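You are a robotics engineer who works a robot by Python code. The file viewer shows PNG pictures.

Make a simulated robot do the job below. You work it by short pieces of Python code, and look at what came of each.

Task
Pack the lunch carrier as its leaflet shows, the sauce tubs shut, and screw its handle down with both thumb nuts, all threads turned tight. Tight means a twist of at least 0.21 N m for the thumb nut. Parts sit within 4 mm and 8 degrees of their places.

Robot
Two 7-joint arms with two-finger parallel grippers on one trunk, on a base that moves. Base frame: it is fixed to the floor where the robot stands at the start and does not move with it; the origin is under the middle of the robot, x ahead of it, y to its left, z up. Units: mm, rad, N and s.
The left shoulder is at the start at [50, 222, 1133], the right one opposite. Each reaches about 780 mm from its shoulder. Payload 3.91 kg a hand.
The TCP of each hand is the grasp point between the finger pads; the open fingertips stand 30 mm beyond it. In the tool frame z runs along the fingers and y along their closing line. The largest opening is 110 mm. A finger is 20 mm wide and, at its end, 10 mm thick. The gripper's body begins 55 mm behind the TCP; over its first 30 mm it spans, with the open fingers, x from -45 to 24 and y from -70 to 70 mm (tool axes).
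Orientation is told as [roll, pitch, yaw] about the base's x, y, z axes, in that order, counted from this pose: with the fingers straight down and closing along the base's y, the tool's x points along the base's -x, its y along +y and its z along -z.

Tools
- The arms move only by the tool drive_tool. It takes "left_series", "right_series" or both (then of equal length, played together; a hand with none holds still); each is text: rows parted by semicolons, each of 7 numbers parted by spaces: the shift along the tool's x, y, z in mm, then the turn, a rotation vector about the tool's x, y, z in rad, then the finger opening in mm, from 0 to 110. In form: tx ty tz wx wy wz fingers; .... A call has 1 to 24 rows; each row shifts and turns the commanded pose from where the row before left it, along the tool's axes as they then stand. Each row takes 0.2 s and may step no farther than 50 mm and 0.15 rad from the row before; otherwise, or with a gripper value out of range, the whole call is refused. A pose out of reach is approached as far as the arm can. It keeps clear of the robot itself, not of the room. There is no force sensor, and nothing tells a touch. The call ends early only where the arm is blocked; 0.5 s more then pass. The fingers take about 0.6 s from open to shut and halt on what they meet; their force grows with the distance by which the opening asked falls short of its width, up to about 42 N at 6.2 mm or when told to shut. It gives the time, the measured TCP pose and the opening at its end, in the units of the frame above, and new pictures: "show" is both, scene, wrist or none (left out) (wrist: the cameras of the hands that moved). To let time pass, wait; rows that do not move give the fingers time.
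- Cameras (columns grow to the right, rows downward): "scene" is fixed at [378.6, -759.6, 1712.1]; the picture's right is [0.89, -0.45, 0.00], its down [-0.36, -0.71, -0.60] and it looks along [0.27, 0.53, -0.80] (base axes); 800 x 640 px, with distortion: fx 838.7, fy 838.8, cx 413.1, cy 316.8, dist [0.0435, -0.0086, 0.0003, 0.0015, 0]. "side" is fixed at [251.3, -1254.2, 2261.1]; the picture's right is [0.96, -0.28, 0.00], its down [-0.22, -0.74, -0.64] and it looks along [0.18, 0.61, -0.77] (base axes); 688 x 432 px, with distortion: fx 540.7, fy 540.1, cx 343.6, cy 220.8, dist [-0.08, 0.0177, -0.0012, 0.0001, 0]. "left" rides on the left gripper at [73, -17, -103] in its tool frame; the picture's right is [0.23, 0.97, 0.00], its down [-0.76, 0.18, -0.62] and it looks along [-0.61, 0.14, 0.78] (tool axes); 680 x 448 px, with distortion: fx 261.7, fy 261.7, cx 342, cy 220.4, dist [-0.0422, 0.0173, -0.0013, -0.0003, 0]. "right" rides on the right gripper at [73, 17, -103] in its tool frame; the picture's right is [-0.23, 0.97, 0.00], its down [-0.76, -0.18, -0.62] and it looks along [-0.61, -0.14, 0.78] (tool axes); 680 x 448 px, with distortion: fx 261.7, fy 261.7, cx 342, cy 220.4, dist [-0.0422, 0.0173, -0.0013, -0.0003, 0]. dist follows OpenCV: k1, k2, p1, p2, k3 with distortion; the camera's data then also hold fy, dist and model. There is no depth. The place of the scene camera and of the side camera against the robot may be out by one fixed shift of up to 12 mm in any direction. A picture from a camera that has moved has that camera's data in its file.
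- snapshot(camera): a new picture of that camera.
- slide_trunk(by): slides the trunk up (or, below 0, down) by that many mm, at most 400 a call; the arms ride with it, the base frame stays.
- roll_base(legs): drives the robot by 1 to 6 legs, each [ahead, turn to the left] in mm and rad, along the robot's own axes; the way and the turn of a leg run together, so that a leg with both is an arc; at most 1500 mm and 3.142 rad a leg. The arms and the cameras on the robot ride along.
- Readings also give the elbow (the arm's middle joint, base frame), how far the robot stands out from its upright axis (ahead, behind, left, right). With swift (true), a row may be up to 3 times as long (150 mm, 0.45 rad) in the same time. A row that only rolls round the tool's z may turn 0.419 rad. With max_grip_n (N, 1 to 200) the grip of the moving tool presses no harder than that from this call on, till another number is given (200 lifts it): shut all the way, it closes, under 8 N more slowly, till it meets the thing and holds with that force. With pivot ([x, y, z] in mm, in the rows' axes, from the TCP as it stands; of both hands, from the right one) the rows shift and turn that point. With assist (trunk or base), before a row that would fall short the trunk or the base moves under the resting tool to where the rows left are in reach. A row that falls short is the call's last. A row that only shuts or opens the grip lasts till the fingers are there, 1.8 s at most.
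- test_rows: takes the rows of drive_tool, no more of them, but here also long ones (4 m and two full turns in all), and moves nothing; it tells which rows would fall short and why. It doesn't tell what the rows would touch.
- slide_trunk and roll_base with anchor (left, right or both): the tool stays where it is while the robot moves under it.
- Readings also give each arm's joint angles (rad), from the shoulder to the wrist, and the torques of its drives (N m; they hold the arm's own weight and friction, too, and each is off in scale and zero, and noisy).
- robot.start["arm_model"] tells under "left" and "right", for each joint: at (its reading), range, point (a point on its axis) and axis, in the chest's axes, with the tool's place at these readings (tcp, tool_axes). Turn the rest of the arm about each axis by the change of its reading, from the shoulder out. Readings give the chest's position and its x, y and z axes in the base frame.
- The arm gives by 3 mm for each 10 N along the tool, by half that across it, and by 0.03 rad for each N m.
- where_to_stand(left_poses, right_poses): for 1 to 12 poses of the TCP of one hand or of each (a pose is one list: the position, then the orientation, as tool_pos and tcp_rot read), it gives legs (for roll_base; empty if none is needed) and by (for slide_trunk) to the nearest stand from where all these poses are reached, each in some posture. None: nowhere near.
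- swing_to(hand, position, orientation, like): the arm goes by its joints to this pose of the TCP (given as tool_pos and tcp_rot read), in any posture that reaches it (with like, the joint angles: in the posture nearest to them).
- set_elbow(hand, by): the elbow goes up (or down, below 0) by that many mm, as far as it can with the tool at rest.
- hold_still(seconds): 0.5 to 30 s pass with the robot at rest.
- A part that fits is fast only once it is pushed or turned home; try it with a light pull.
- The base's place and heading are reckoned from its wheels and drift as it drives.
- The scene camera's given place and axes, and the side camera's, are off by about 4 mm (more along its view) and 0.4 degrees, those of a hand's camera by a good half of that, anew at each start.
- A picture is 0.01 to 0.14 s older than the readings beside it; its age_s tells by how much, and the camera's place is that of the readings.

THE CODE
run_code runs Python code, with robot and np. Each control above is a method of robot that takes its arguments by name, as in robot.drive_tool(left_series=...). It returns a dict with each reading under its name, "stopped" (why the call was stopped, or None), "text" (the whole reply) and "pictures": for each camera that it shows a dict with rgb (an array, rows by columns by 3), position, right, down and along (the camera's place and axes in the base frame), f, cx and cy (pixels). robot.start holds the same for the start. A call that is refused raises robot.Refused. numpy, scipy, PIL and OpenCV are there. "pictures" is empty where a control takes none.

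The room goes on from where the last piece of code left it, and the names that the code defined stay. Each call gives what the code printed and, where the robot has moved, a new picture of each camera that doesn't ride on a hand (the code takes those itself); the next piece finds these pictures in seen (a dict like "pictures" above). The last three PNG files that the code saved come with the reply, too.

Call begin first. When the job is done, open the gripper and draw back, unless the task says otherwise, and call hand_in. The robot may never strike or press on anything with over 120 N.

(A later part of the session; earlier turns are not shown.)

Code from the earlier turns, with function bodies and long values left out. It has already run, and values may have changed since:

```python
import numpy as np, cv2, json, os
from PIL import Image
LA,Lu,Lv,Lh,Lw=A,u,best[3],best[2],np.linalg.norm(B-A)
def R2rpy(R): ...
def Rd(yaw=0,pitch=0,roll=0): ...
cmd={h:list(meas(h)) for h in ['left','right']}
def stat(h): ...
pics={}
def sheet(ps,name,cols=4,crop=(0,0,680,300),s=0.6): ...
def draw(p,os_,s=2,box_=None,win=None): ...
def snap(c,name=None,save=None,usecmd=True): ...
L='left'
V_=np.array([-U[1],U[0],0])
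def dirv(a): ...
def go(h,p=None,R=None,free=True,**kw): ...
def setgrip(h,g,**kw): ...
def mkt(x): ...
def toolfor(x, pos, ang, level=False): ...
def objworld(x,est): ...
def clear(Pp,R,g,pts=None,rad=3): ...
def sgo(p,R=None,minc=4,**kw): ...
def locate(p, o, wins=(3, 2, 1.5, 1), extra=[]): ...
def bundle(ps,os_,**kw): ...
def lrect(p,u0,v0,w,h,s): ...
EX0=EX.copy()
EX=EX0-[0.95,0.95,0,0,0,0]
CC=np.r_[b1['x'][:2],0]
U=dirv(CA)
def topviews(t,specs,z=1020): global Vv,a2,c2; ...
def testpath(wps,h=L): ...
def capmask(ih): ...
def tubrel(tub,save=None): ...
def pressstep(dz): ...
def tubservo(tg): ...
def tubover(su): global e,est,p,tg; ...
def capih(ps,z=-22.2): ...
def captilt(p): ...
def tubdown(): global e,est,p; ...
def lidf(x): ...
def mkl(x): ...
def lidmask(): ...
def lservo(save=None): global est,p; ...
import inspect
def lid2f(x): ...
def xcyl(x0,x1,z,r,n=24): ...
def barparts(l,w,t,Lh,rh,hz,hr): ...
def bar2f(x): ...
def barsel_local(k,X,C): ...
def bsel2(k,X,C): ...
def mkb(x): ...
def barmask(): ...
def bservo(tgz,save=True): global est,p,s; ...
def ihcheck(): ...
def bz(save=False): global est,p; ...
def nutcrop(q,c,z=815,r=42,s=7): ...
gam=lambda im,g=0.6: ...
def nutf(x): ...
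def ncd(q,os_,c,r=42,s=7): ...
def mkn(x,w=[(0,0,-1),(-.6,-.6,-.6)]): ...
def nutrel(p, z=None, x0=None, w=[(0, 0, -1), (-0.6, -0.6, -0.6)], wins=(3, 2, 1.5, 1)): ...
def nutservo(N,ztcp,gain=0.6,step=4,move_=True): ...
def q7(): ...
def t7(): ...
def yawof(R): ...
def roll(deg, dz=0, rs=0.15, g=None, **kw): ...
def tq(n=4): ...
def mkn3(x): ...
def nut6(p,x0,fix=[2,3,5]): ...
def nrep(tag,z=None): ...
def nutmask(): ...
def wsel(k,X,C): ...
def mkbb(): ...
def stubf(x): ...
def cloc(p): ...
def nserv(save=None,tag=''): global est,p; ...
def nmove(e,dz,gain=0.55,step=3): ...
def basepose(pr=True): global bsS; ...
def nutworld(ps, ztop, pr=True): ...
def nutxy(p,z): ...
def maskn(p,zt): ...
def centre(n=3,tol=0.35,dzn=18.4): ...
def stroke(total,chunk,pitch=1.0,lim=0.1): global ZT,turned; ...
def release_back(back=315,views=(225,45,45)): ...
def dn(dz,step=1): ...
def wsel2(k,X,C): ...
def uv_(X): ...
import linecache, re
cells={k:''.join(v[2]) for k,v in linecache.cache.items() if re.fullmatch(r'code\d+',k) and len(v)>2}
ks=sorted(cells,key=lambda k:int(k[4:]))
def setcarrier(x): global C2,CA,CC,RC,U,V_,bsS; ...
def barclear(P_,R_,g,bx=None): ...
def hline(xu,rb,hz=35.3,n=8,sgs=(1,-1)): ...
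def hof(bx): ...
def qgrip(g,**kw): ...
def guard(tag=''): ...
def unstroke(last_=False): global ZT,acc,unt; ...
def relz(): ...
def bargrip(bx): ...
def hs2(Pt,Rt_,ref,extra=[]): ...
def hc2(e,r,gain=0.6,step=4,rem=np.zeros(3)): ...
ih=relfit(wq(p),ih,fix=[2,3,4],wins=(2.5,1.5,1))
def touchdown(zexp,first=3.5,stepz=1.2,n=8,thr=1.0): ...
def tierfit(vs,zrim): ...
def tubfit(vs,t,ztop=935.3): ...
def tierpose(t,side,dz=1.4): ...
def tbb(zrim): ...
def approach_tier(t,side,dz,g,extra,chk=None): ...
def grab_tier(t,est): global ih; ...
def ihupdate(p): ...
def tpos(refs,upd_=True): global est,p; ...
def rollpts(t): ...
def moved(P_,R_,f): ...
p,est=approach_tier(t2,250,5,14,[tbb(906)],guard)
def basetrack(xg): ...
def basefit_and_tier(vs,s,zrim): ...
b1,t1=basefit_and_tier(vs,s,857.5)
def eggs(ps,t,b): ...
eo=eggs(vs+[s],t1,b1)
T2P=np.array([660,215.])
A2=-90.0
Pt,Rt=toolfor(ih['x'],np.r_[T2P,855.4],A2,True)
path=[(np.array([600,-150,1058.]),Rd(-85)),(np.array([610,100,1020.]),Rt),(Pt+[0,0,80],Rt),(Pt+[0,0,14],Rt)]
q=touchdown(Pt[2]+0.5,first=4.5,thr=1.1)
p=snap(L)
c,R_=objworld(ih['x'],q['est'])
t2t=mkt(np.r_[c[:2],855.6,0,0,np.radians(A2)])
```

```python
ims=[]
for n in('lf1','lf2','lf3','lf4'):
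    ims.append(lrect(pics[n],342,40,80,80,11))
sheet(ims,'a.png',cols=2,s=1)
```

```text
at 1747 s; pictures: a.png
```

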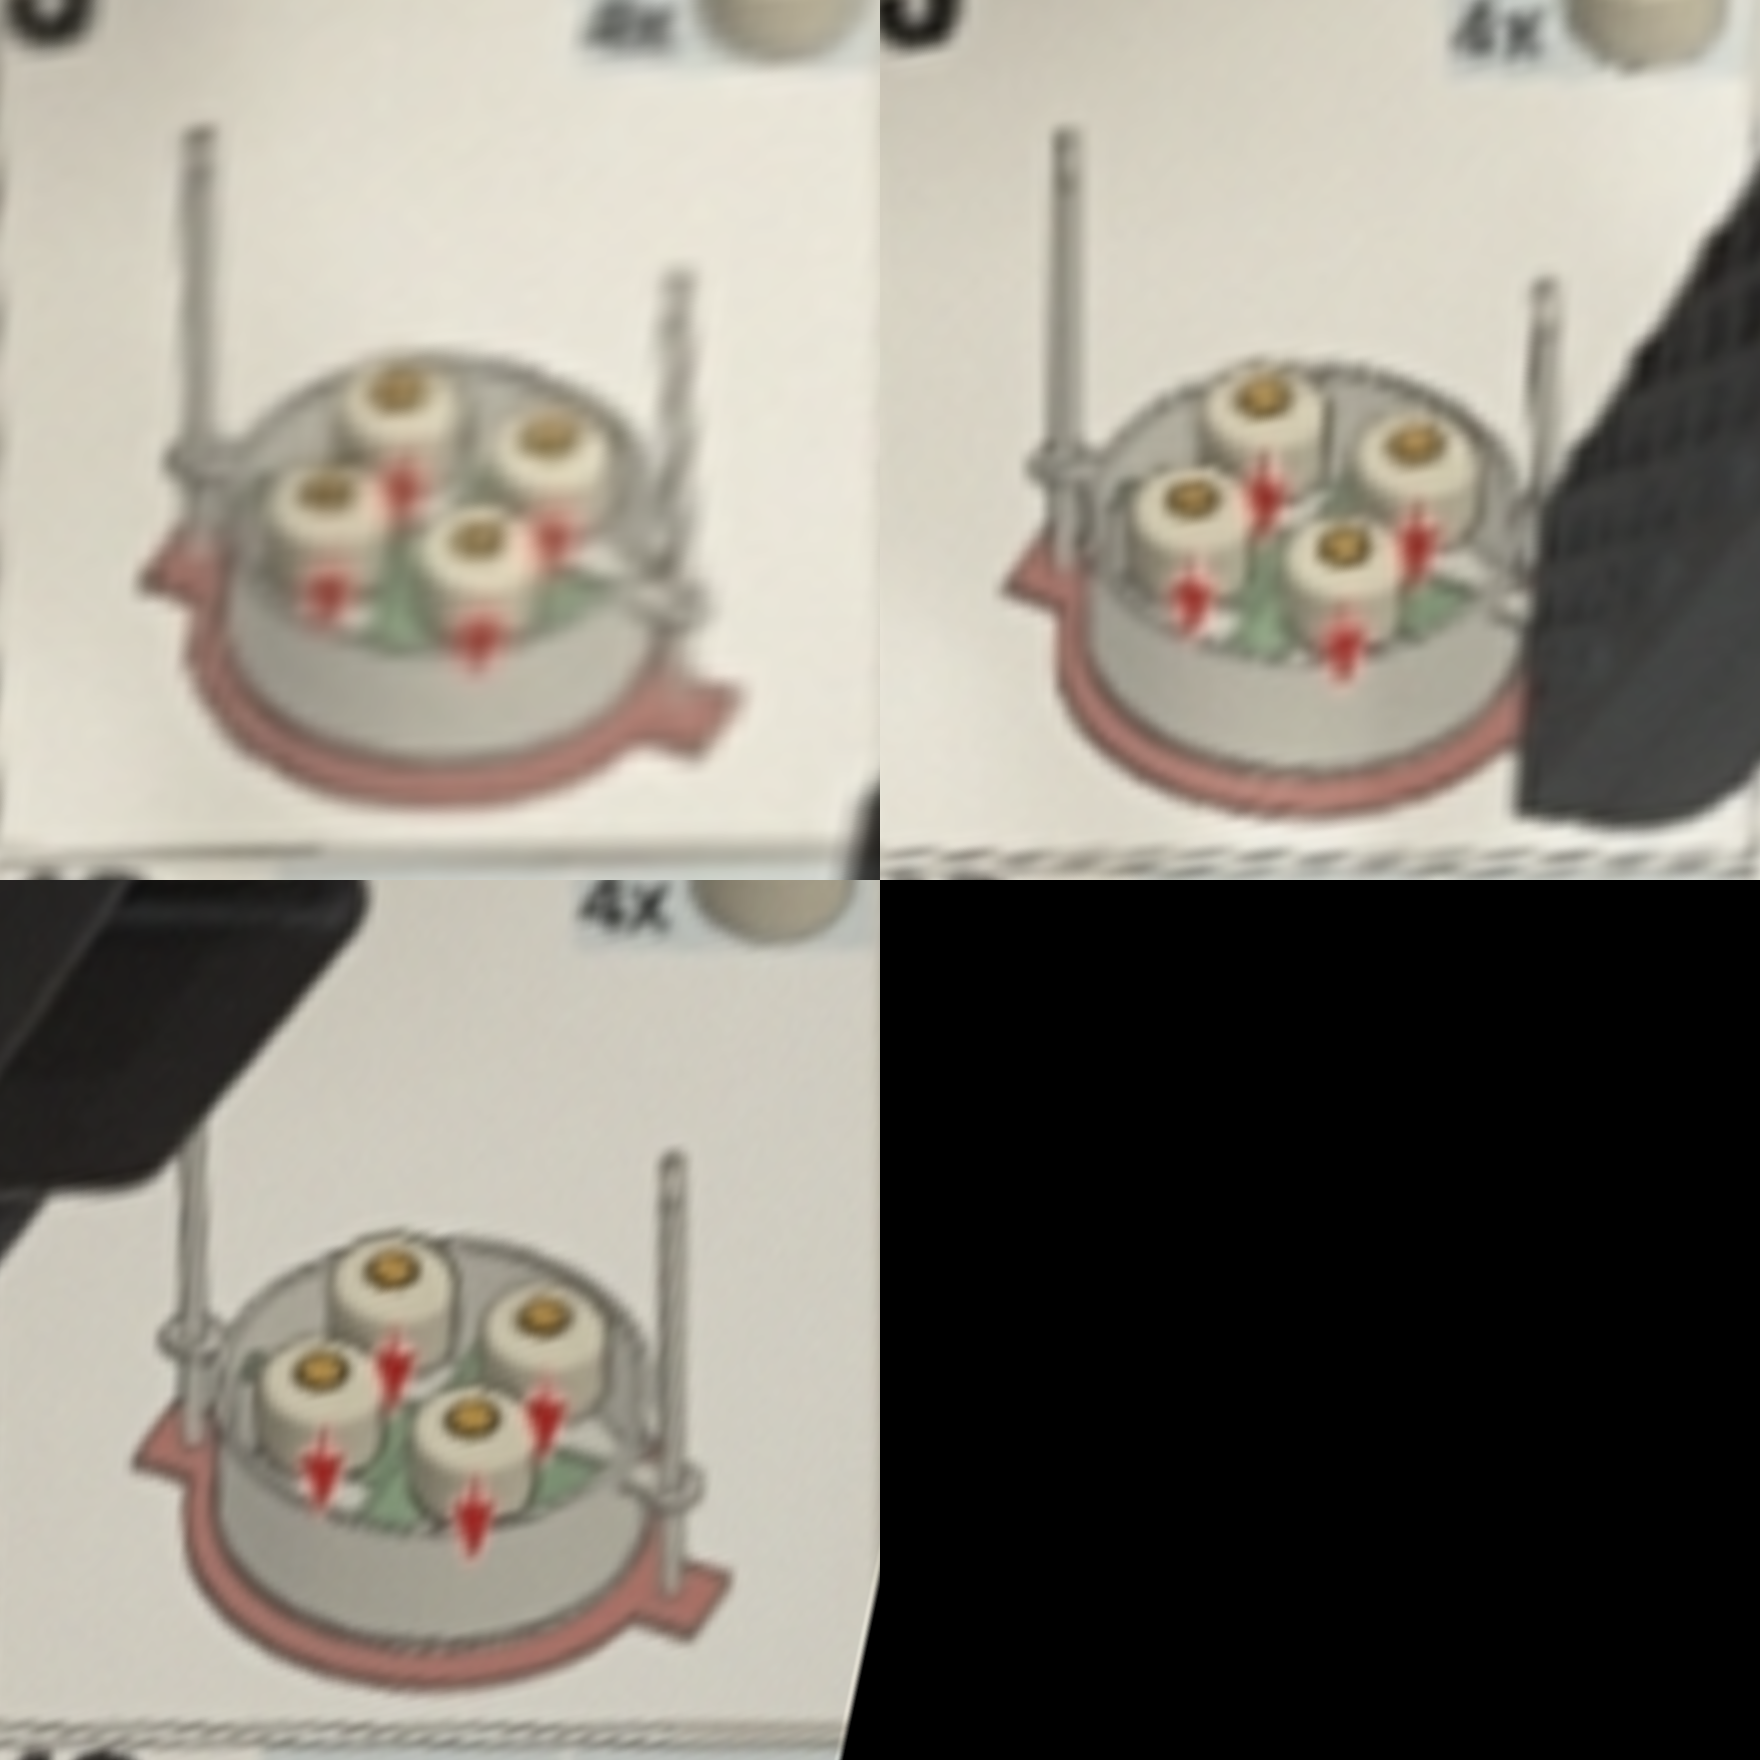

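```python
a1=np.degrees(t1['x'][5]);c1=np.r_[t1['x'][:2],0];SG=[(1,1),(1,-1),(-1,-1),(-1,1)]
def eggtg(k):
    su,sv=SG[k];return 0.5*(c1+25*(su*dirv(a1)+sv*dirv(a1+90)))+0.5*(CC+25*(su*U+sv*V_))
rodpts=np.vstack([CC+s_*79*U+np.arange(806,982,2.)[:,None]*[0,0,1] for s_ in(1,-1)])
for k in range(4):
    E=eo[k]['x'][:3];G=eggtg(k)+[0,0,E[2]]
    print(k,(G-E)[:2],[(y,min(clear(P_+[0,0,30+dz],Rd(y),0,rodpts)[1] for P_ in(E,G) for dz in(0,30)).item()) for y in range(-255,61,15)])
```

```text
0 [-1.9  4.9] [(-255, 4.7), (-240, 12.2), (-225, 18.0), (-210, 10.2), (-195, -1.2), (-180, -5.4), (-165, -4.0), (-150, -6.2), (-135, 1.2), (-120, 12.2), (-105, 7.8), (-90, 4.6), (-75, 6.0), (-60, 3.8), (-45, 5.5), (-30, 10.2), (-15, -1.2), (0, -5.4), (15, -4.0), (30, -6.2), (45, 1.2), (60, 12.2)]
1 [0.11 1.66] [(-255, 10.6), (-240, 7.7), (-225, -2.2), (-210, -0.3), (-195, 8.2), (-180, 21.5), (-165, 18.0), (-150, 6.3), (-135, -2.7), (-120, 0.7), (-105, 0.2), (-90, -2.5), (-75, 5.5), (-60, 15.3), (-45, 7.3), (-30, 10.7), (-15, 10.2), (0, 6.5), (15, 18.0), (30, 6.3), (45, -2.7), (60, 0.7)]
2 [-1.4  -1.67] [(-255, 10.0), (-240, 4.5), (-225, 5.1), (-210, 14.5), (-195, 2.2), (-180, -2.3), (-165, 0.0), (-150, -1.6), (-135, 0.9), (-120, 13.2), (-105, 5.5), (-90, -2.3), (-75, 3.1), (-60, 11.7), (-45, 22.0), (-30, 14.5), (-15, 2.2), (0, -2.3), (15, 0.0), (30, -1.6), (45, 0.9), (60, 13.2)]
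3 [-5.98  0.13] [(-255, 3.2), (-240, 15.6), (-225, 8.6), (-210, 11.7), (-195, 10.8), (-180, 8.1), (-165, 18.2), (-150, 6.6), (-135, -1.4), (-120, 1.7), (-105, 0.8), (-90, -0.9), (-75, 12.2), (-60, 7.9), (-45, -2.2), (-30, -1.0), (-15, 9.7), (0, 23.1), (15, 18.2), (30, 6.6), (45, -1.4), (60, 1.7)]
at 1747 s; pictures: none, as the robot has not moved
```

```python
path=[(np.array([605,200,990.]),Rd(-110)),(np.array([640,-100,1030.]),Rd(-130)),(np.r_[eo[3]['x'][:2],1035],Rd(-165))]
print(testpath(path+[(np.r_[eo[3]['x'][:2],868],Rd(-165))]))
for P_,R_ in path: sgo(P_,R_,quiet=True,g=0 if P_[1]<0 else 13)
stat(L)
def t1loc(p): return locate(p,t1,extra=[tbb(858)])
def eggnow(k,ps):
    o=dict(eo[k]);o['x']=eo[k]['x'].copy();o['fix']=[2,3];bundle(ps,[o],wins=(6,4,2,1.5,1),poses=False,verbose=False);eo[k]=o
    su,sv=SG[k];d=o['x'][:3]-c1;print('egg',k,'u,v %.1f %.1f'%(d@dirv(a1),d@dirv(a1+90)),'to go',(eggtg(k)-o['x'][:3])[:2]);return o
def eggtouch(k,zstart=845):
    global p,est
    E=eo[k]['x'][:3];Pg=np.r_[E[:2],30]
    sgo(Pg+[0,0,900],quiet=True,step=15,free=False,minc=8)
    p=snap(L);est=t1loc(p);eggnow(k,[p]);Pg=np.r_[eo[k]['x'][:2],30]
    for z in (865,zstart):
        e=est[0]-Pg;sgo(cmd[L][0]-0.7*e*[1,1,0]-[0,0,e[2]-z],quiet=True,step=6,free=False,minc=8);p=snap(L);est=t1loc(p);print('  tip',est[0]-Pg)
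    d0=est[0][2]-cmd[L][0][2];out=[]
    for i in range(9):
        dn(0.8,step=0.8);p=snap(L);est=t1loc(p);lag=est[0][2]-cmd[L][0][2]-d0;out.append((round(est[0][2]-30,2).item(),round(lag,2).item()))
        if lag>0.9 or est[0][2]-30<838.3: break
    print(out);return est
est=eggtouch(3)
Image.fromarray(draw(p,[t1],s=3,box_=(170,0,560,290))).save('a.png')
```

```text
every row is in reach
left t=1752 pos [ 576.9 -359.1 1034.5] rpy [  -0.4    -0.06 -165.47] gap 0.3 err [ 1.43 -0.34 -0.48] rerr [ 0.37  0.15 -0.47] q [ 0.99  0.99 -0.79  1.68  1.29 -1.88 -1.22] 
egg 3 u,v -21.4 29.3 to go [-6.01  0.13]
  tip [  0.74  -0.23 865.2 ]
  tip [ -0.74   0.16 845.21]
[(844.16, -0.26), (843.12, -0.5), (842.8, -0.01), (842.07, 0.05), (840.78, -0.43), (840.39, -0.02), (839.77, 0.16), (839.45, 0.64), (839.4, 1.38)]
at 1760 s; pictures: scene, side, a.png
```

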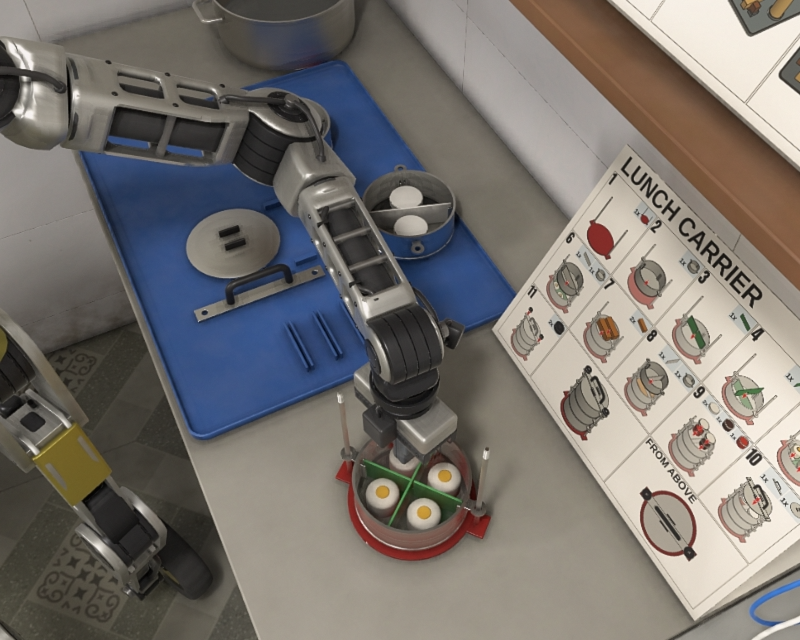

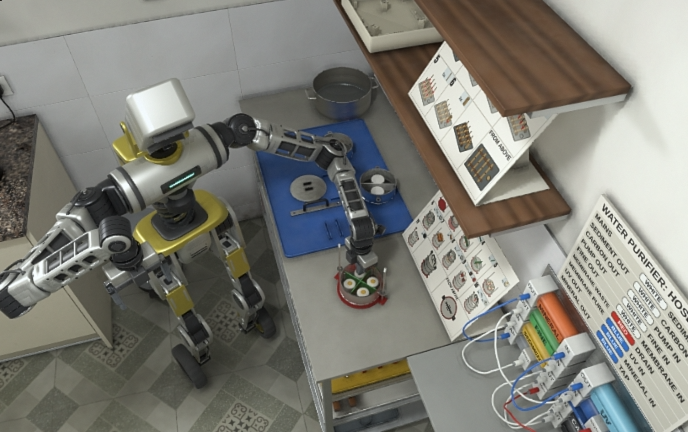

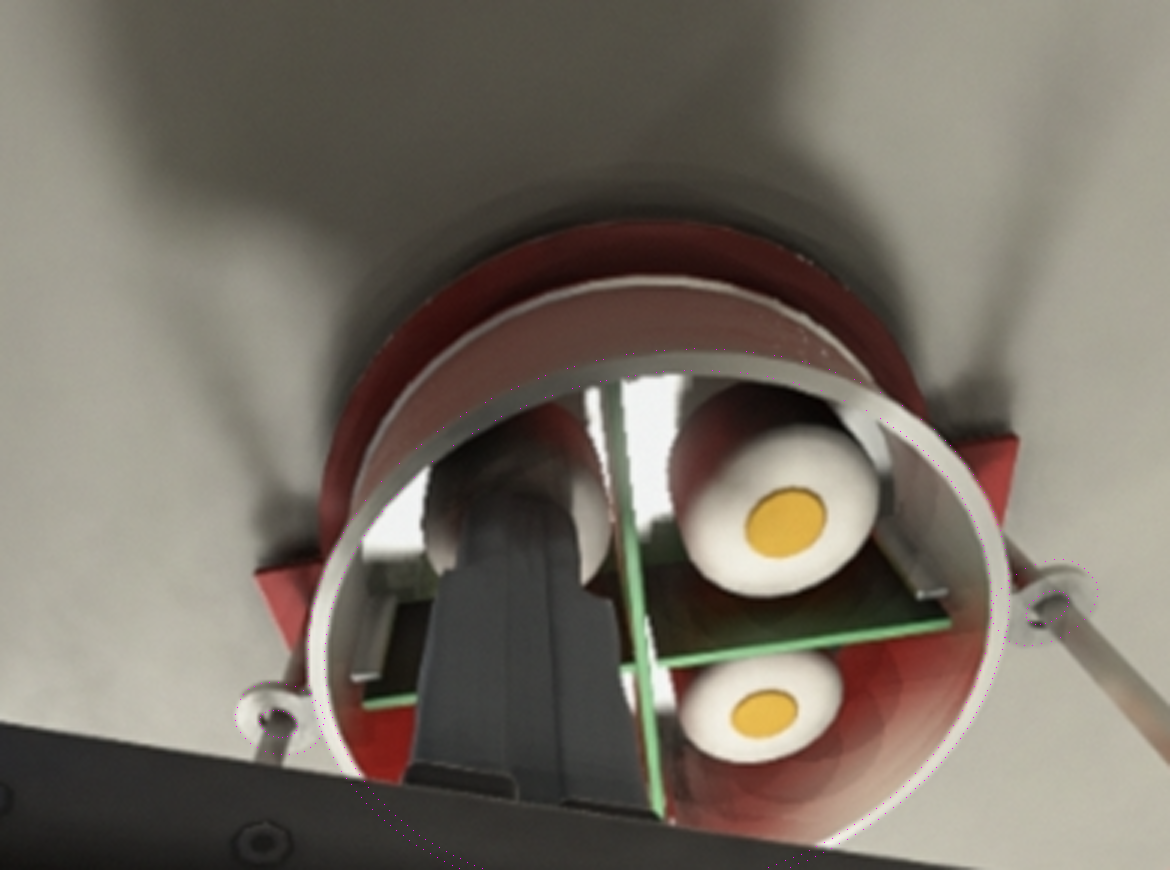

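```python
def eggdrag(k,est,gain=1.0):
    global p
    dlt=(eggtg(k)-eo[k]['x'][:3])*[1,1,0]*gain;e0=est[0].copy()
    dn(-0.4);go(L,cmd[L][0]+dlt*0.8,free=False,quiet=True,step=0.8)
    for i in range(2):
        p=snap(L);est=t1loc(p);rem=(e0+dlt-est[0])*[1,1,0];print('  moved',est[0]-e0,'lag z %.2f'%(est[0][2]-cmd[L][0][2]))
        if rem@dlt/np.linalg.norm(dlt)<0.5: break
        go(L,cmd[L][0]+rem*0.8,free=False,quiet=True,step=0.8)
    dn(-3,step=1);dn(-60,step=10)
    p=snap(L);t1loc(p);eo[k]['x'][:2]+=dlt[:2]*0.7;eggnow(k,[p]);print(guard())
eggdrag(3,est)
Image.fromarray(draw(p,[t1]+eo,s=3,box_=(170,0,560,290))).save('a.png')
```

```text
moved [-4.04 -0.3   0.04] lag z -0.85
  moved [-5.79  0.11  0.  ] lag z -0.89
egg 3 u,v -25.7 24.6 to go [ 0.32 -0.3 ]
[-0.07 -0.05  0.01]
at 1765 s; pictures: scene, side, a.png
```

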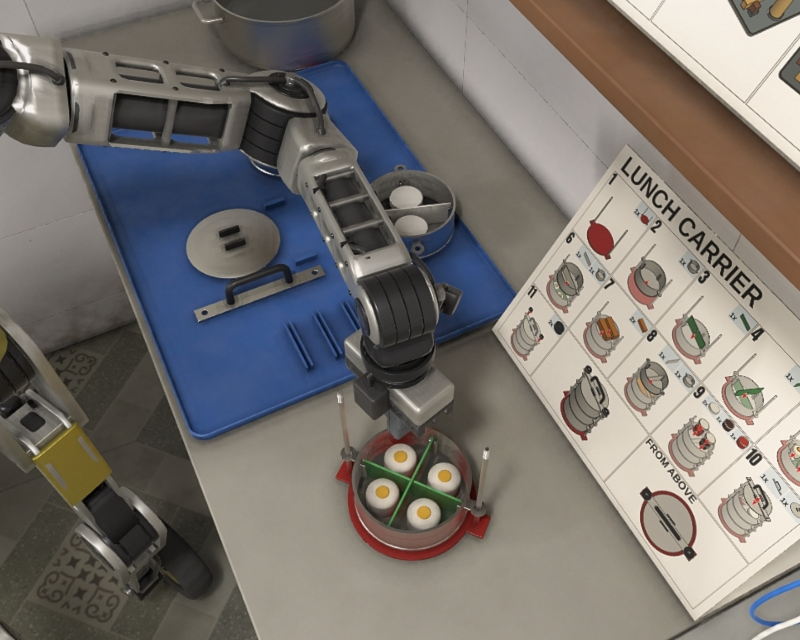

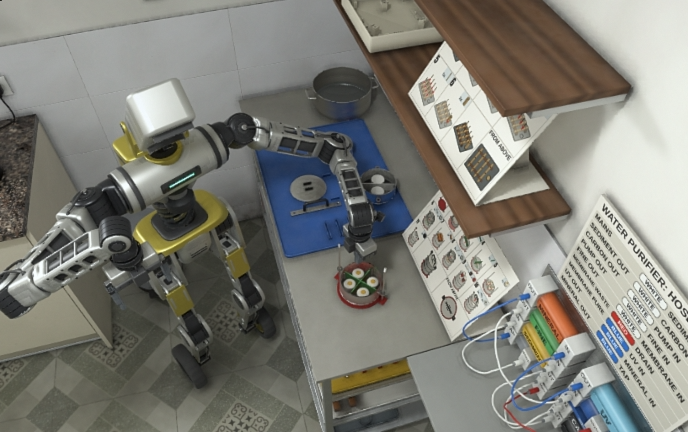

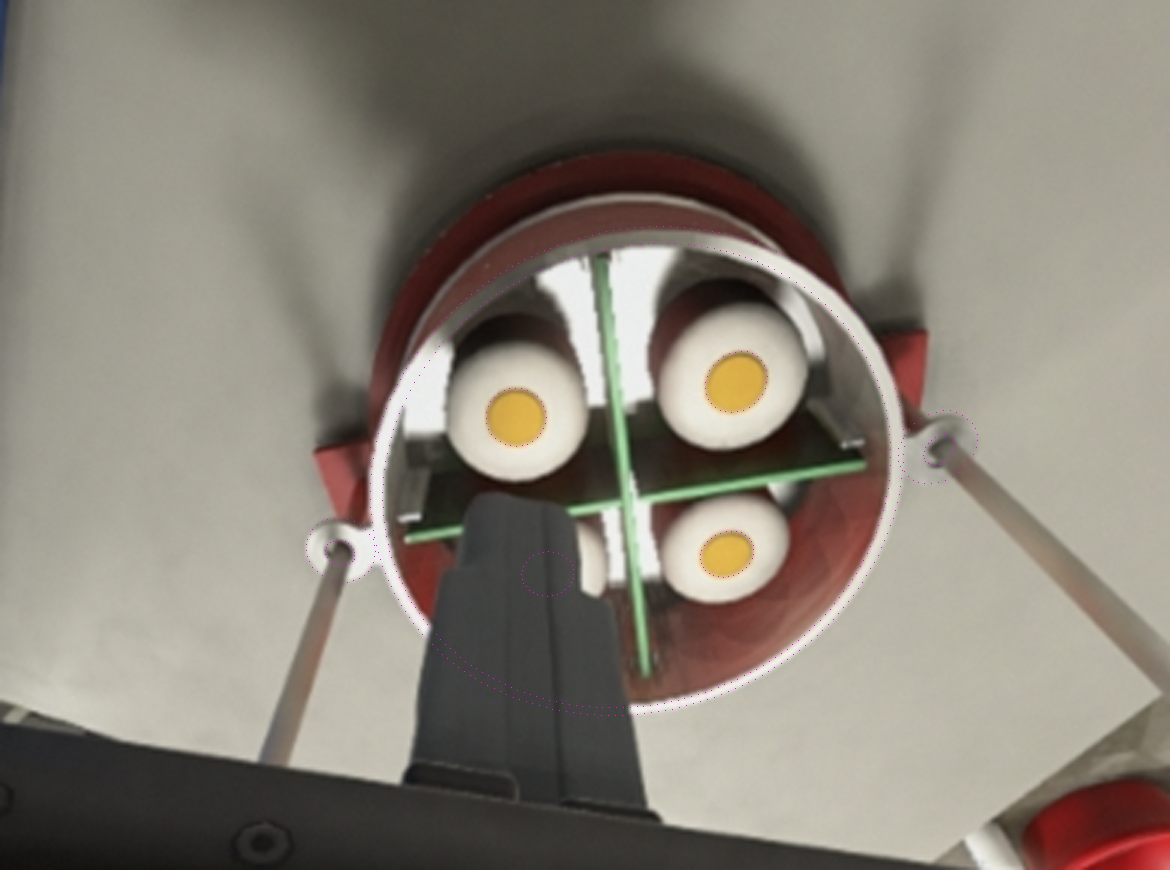

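```python
import inspect
sgo([cmd[L][0][0],cmd[L][0][1],1035],quiet=True,step=15,free=False)
E=eo[0]['x'][:3]
for yaw in (-180,-200,-215,-225,-235,-245):
    print(yaw,[clear(np.r_[E[:2]+d,z],Rd(yaw),0) for z in (868,930) for d in (np.zeros(2),(eggtg(0)-E)[:2])])
print(testpath([(np.r_[E[:2],1035],Rd(-225)),(np.r_[E[:2],868],Rd(-225))]))
print(q7(), guard())
```

```text
-180 [('body', np.float64(-5.4)), ('body', np.float64(-0.5)), ('body', np.float64(6.0)), ('body', np.float64(6.0))]
-200 [('body', np.float64(2.9)), ('body', np.float64(6.3)), ('body', np.float64(6.0)), ('body', np.float64(6.3))]
-215 [('body', np.float64(13.5)), ('body', np.float64(17.9)), ('body', np.float64(13.5)), ('body', np.float64(17.9))]
-225 [('flange', np.float64(18.0)), ('flange', np.float64(23.1)), ('body', np.float64(19.1)), ('body', np.float64(23.9))]
-235 [('cam', np.float64(16.2)), ('cam', np.float64(18.5)), ('body', np.float64(23.3)), ('body', np.float64(28.4))]
-245 [('cam', np.float64(10.2)), ('cam', np.float64(9.5)), ('body', np.float64(26.0)), ('body', np.float64(31.2))]
every row is in reach
-1.183 [-0.08 -0.05 -0.02]
at 1767 s; pictures: scene, side
```

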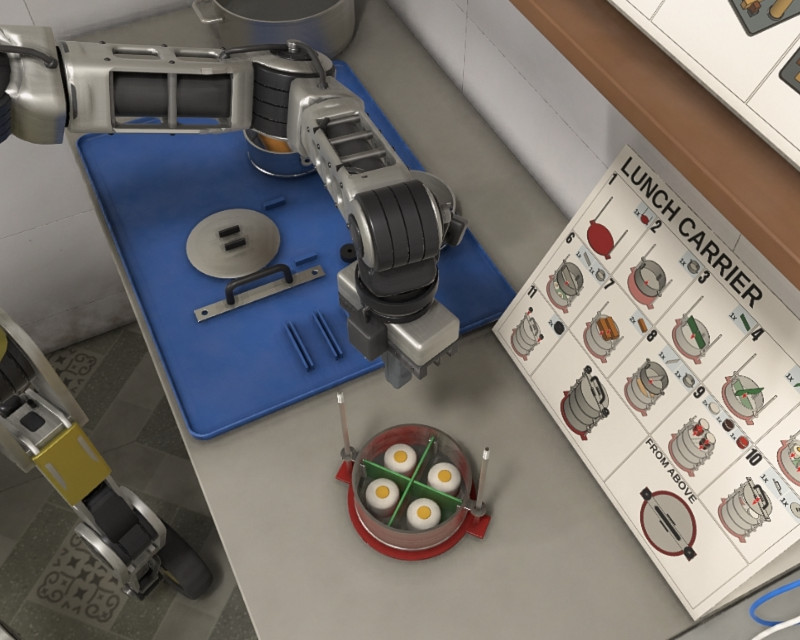

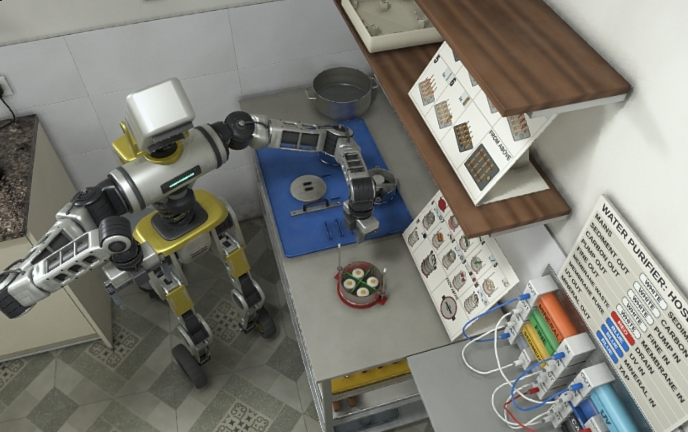

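```python
k=0
sgo(np.r_[eo[k]['x'][:2],1035],Rd(-225),quiet=True,g=0)
est=eggtouch(k)
```

```text
egg 0 u,v 29.9 23.7 to go [-2.19  4.87]
  tip [  0.51  -0.52 865.48]
  tip [ -0.24  -0.14 844.56]
[(844.04, 0.27), (843.84, 0.88), (842.41, 0.25), (841.36, -0.0), (841.07, 0.5), (840.69, 0.92)]
at 1777 s; pictures: scene, side
```

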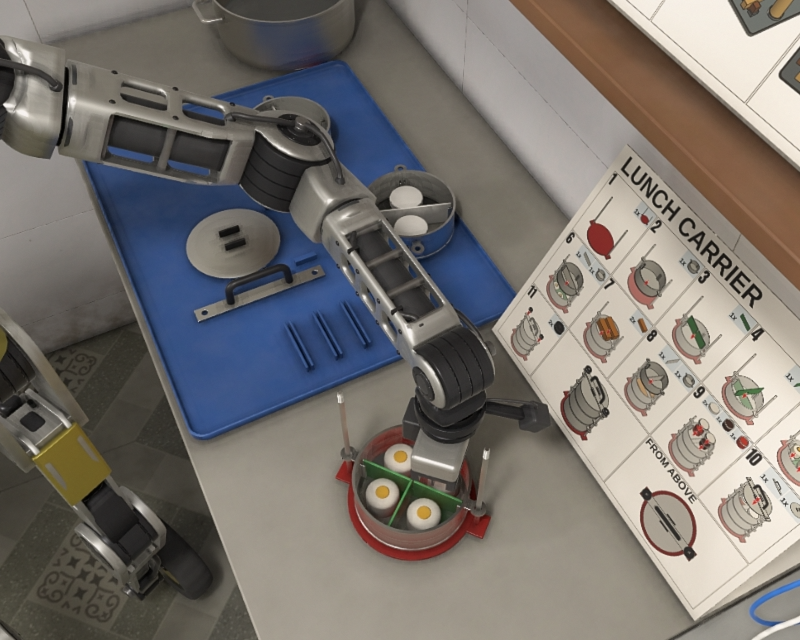

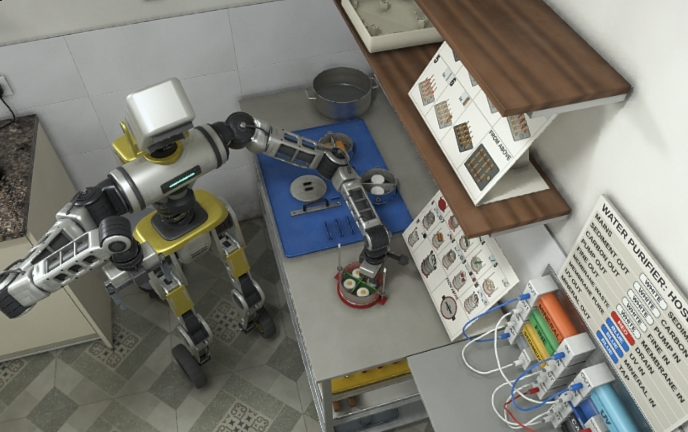

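```python
d0=est[0][2]-cmd[L][0][2]-0.92
for i in range(3):
    dn(0.6,step=0.6);p=snap(L);est=t1loc(p);lag=est[0][2]-cmd[L][0][2]-d0;print(round(est[0][2]-30,2),round(lag,2))
    if lag>1.25 or est[0][2]-30<839: break
```

```text
839.8 0.63
839.72 1.16
839.39 1.43
at 1778 s; pictures: scene, side
```

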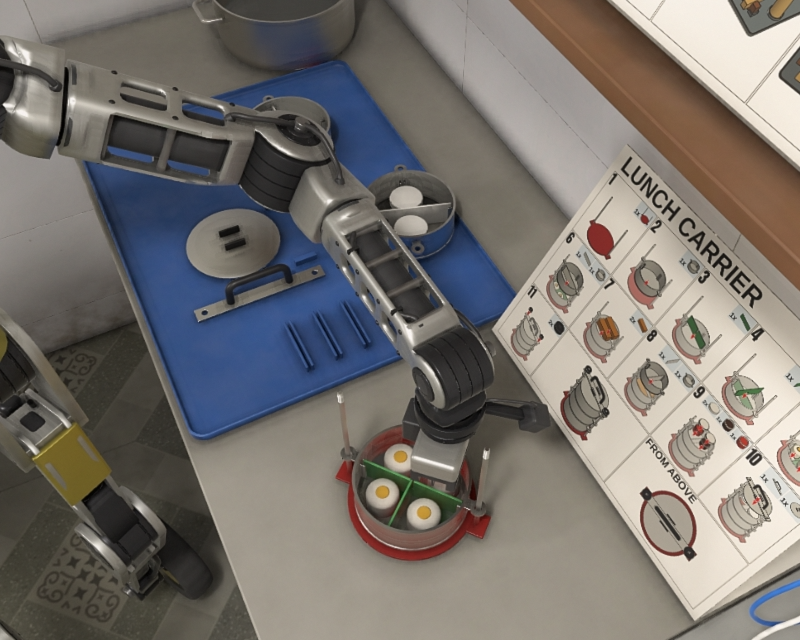

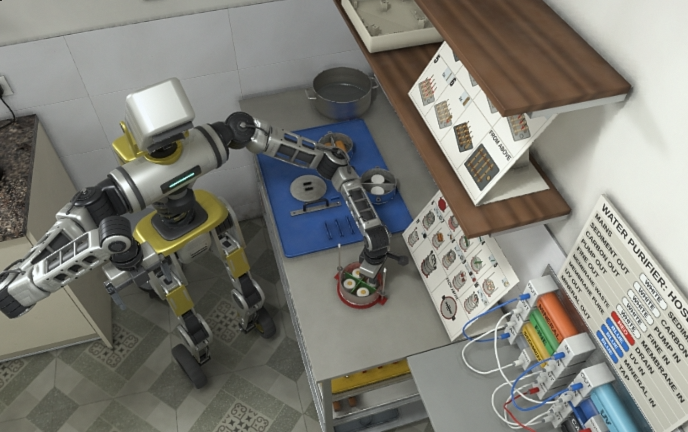

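```python
eggdrag(0,est)
```

```text
moved [-1.67  3.81  0.44] lag z -0.88
  moved [-1.78  4.96  0.33] lag z -0.99
egg 0 u,v 24.0 25.8 to go [-0.14 -1.1 ]
[-0.05  0.01  0.  ]
at 1783 s; pictures: scene, side
```

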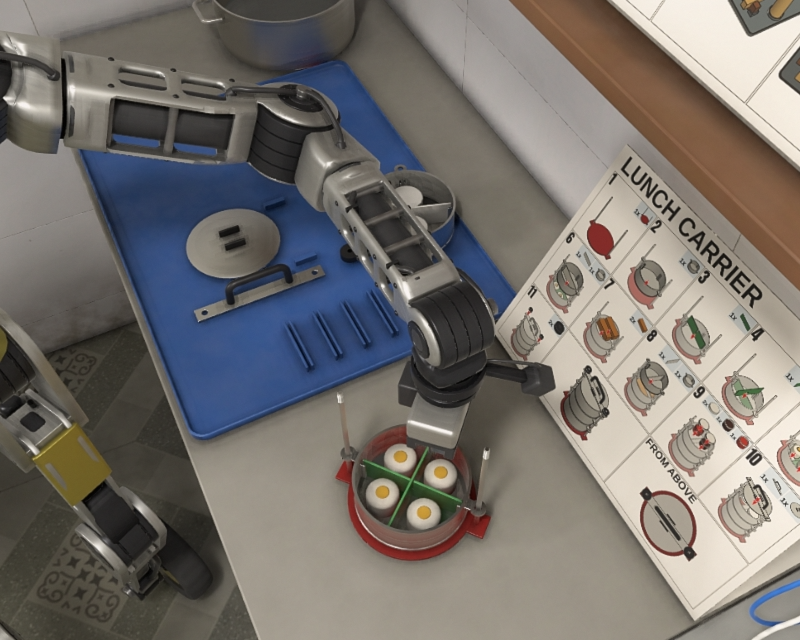

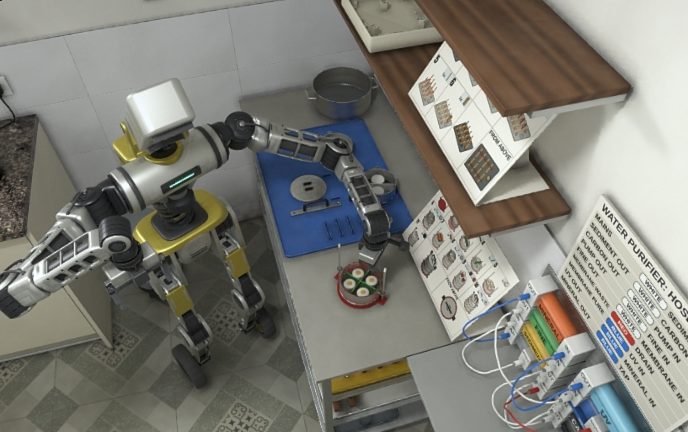

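```python
sgo([cmd[L][0][0],cmd[L][0][1],1035],quiet=True,step=15,free=False)
vs=topviews(t1,[(-200,0,0),(-140,0,0),(-80,0,0),(-20,0,0)],z=1025)
s=snap('scene')
for q in vs: q['d']=q.get('d',np.zeros(6))
eo2=eggs(vs+[s],t1,b1)
sheet([draw(q,eo2+[t1],s=3,box_=(200,0,500,260)) for q in vs],'a.png',cols=2,s=1)
```

```text
egg u,v 24.0 25.8 vs base 24.5 25.7 z 840.0
egg u,v 26.3 -26.0 vs base 26.1 -26.1 z 840.2
egg u,v -25.4 -23.2 vs base -25.6 -22.6 z 840.2
egg u,v -25.8 24.7 vs base -25.3 25.3 z 840.0
at 1794 s; pictures: scene, side, a.png
```

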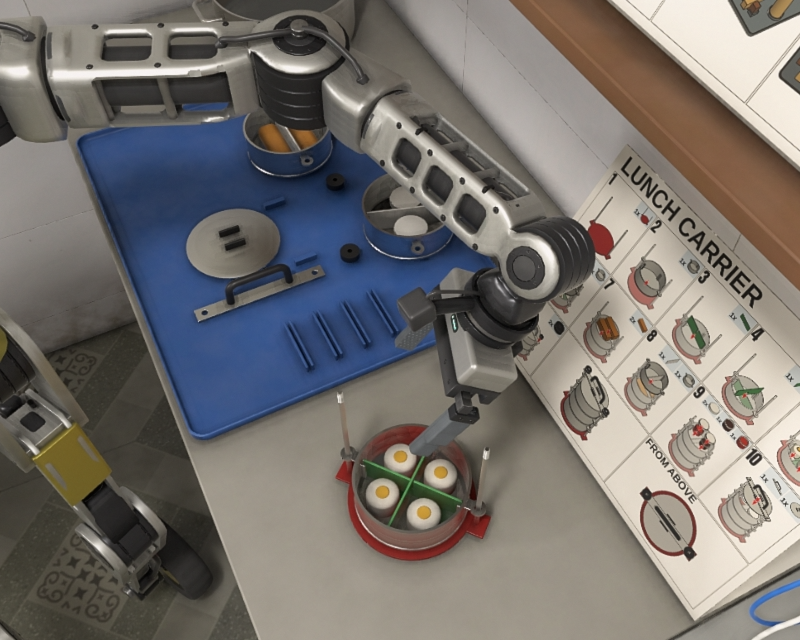

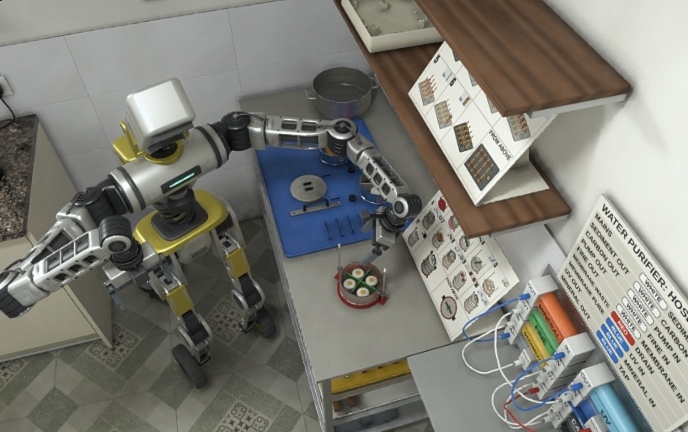

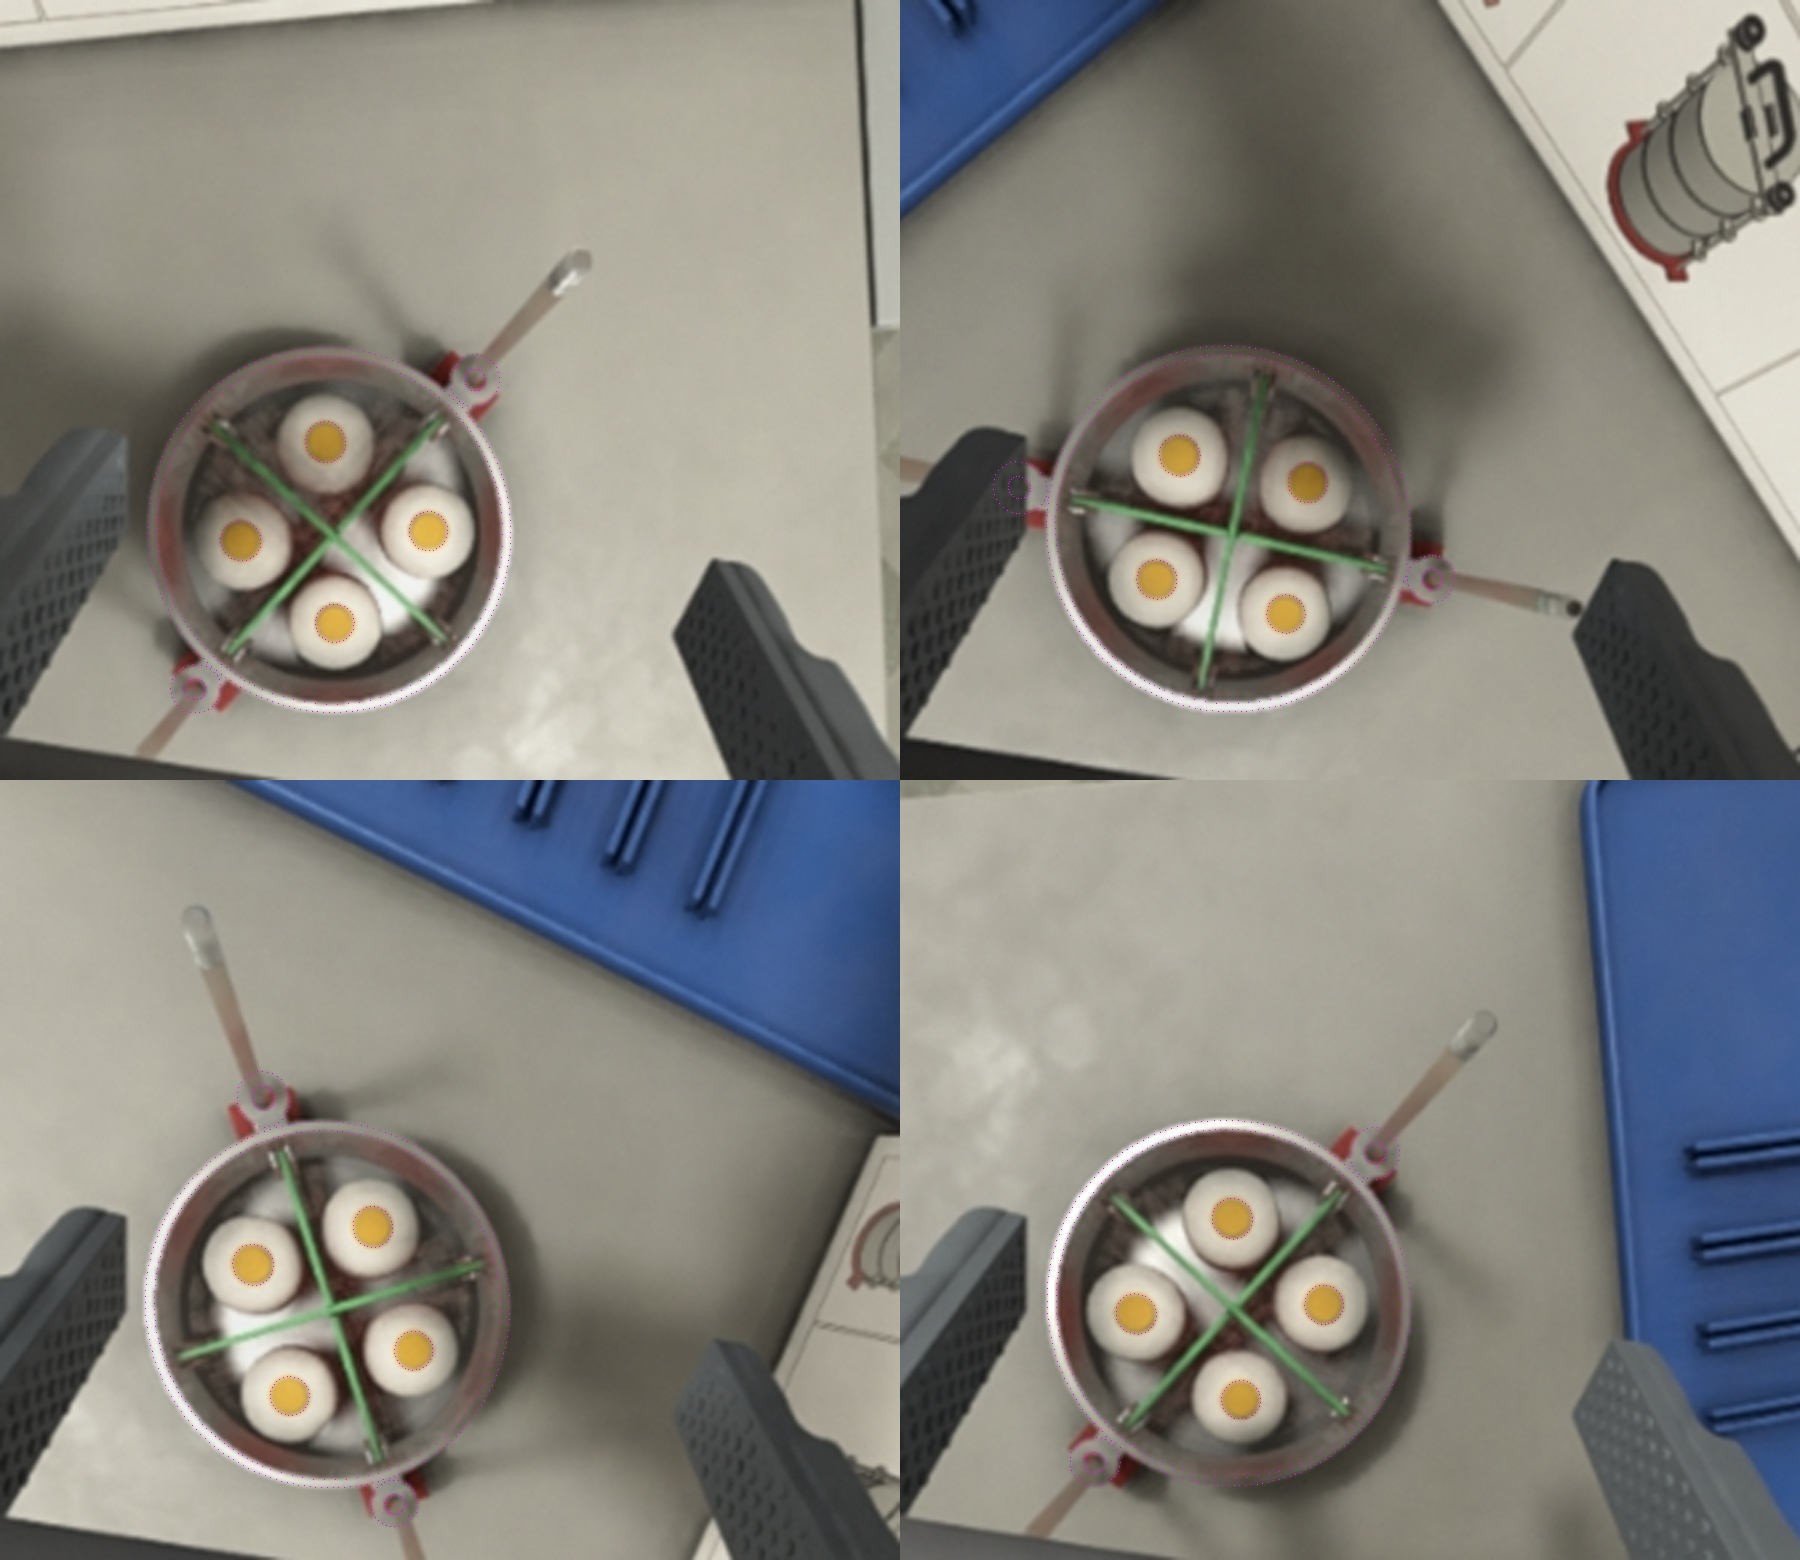

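```python
eo=eo2
k=2
sgo([cmd[L][0][0],cmd[L][0][1],1035],quiet=True,g=0)
sgo(np.r_[eo[k]['x'][:2],1035],Rd(-45),quiet=True,g=0)
print([clear(np.r_[eo[k]['x'][:2],z],Rd(-45),0) for z in (868,900,930)])
def eggtouch2(k):
    global p,est
    est=eggtouch(k)
    return est
est=eggtouch(k)
```

```text
[('flange', np.float64(21.9)), ('flange', np.float64(21.9)), ('body', np.float64(23.8))]
egg 2 u,v -25.2 -23.2 to go [-1.42 -1.56]
  tip [  0.66  -0.06 865.16]
  tip [  0.44  -0.39 845.77]
[(844.85, -0.12), (843.75, -0.42), (842.32, -1.05), (842.63, 0.06), (841.71, -0.06), (840.59, -0.38), (840.33, 0.16), (839.88, 0.51), (839.84, 1.27)]
at 1804 s; pictures: scene, side
```

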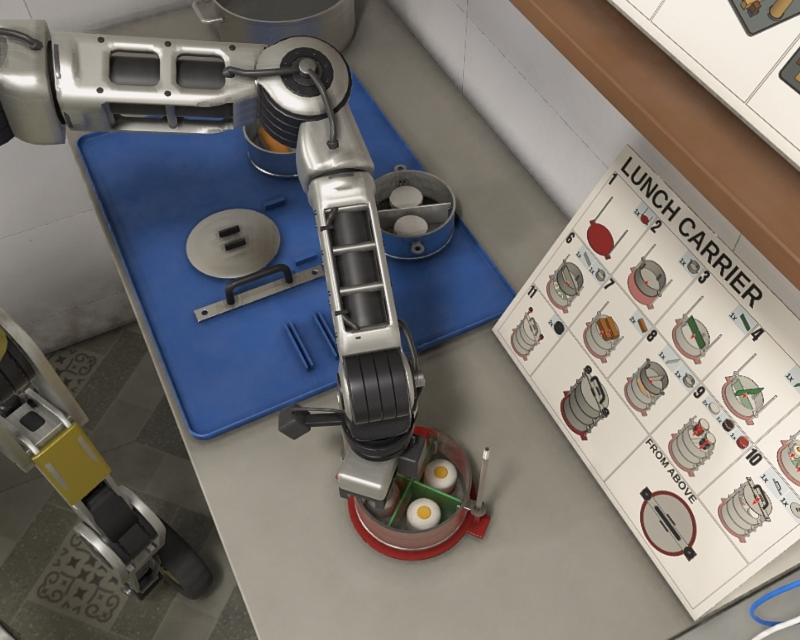

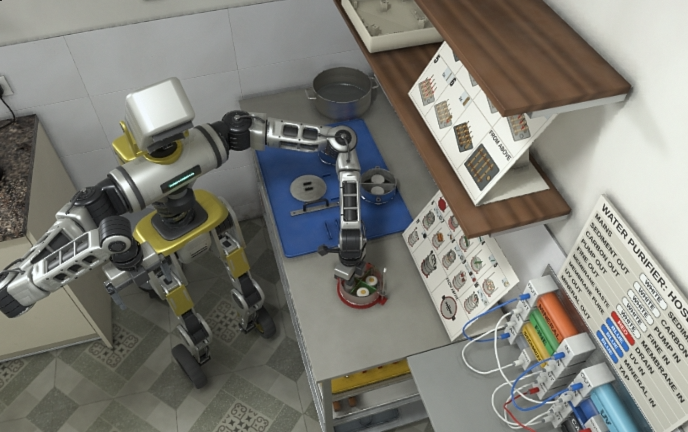

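```python
eggdrag(2,est,gain=0.85)
sgo([cmd[L][0][0],cmd[L][0][1],1035],quiet=True,step=15,free=False)
k=1
print([clear(np.r_[eo[k]['x'][:2],z],Rd(-180),0) for z in (868,900,930)])
sgo(np.r_[eo[k]['x'][:2],1035],Rd(-180),quiet=True,g=0)
est=eggtouch(k)
```

```text
moved [-0.59 -0.19  0.08] lag z 0.01
  moved [-0.96 -0.76  0.04] lag z -0.03
egg 2 u,v -24.6 -26.1 to go [0.43 0.74]
[-0.09 -0.04 -0.07]
[('cam', np.float64(21.6)), ('flange', np.float64(23.2)), ('body', np.float64(26.6))]
egg 1 u,v 26.1 -26.3 to go [0.43 1.62]
  tip [  0.37  -1.01 865.52]
  tip [ -0.82  -0.12 845.85]
[(844.86, -0.19), (844.49, 0.24), (843.73, 0.28), (842.67, 0.03), (841.57, -0.27), (841.27, 0.22), (840.56, 0.32), (839.93, 0.48), (839.92, 1.28)]
at 1823 s; pictures: scene, side
```

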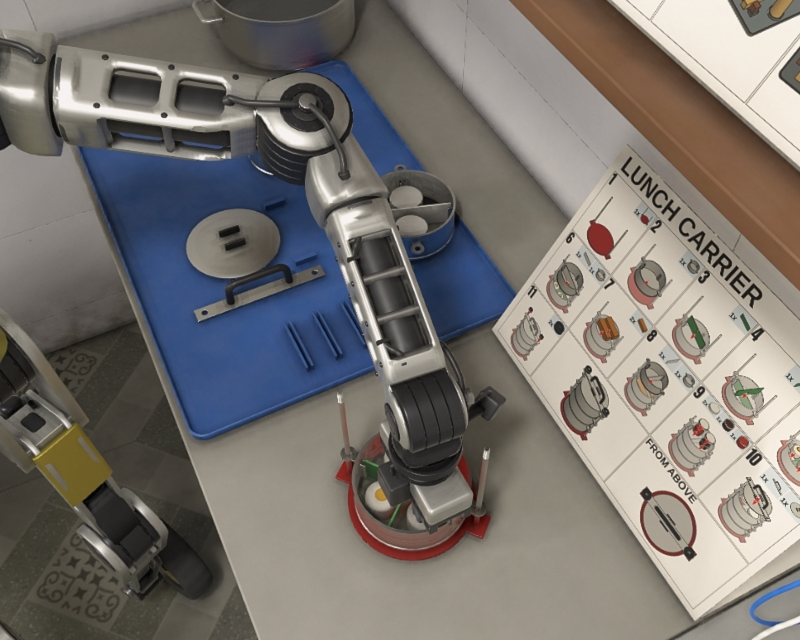

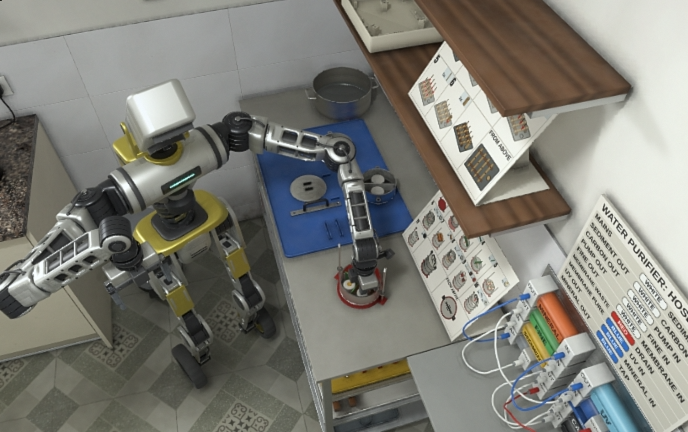

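```python
eggdrag(1,est,gain=0.6)
sgo([cmd[L][0][0],cmd[L][0][1],1035],quiet=True,step=15,free=False)
vs=topviews(t1,[(-200,0,0),(-140,0,0),(-80,0,0)],z=1025)
s=snap('scene')
eo=eggs(vs+[s],t1,b1)
```

```text
moved [ 0.12  0.3  -0.11] lag z -0.69
  moved [-0.35  1.59 -0.11] lag z -0.69
egg 1 u,v 24.4 -25.1 to go [ 0.6  -0.47]
[-0.08 -0.03  0.02]
egg u,v 24.0 25.9 vs base 24.5 25.8 z 839.8
egg u,v 24.6 -24.9 vs base 24.4 -25.0 z 840.0
egg u,v -24.8 -26.1 vs base -25.0 -25.5 z 840.1
egg u,v -25.8 24.7 vs base -25.3 25.3 z 839.8
at 1835 s; pictures: scene, side
```

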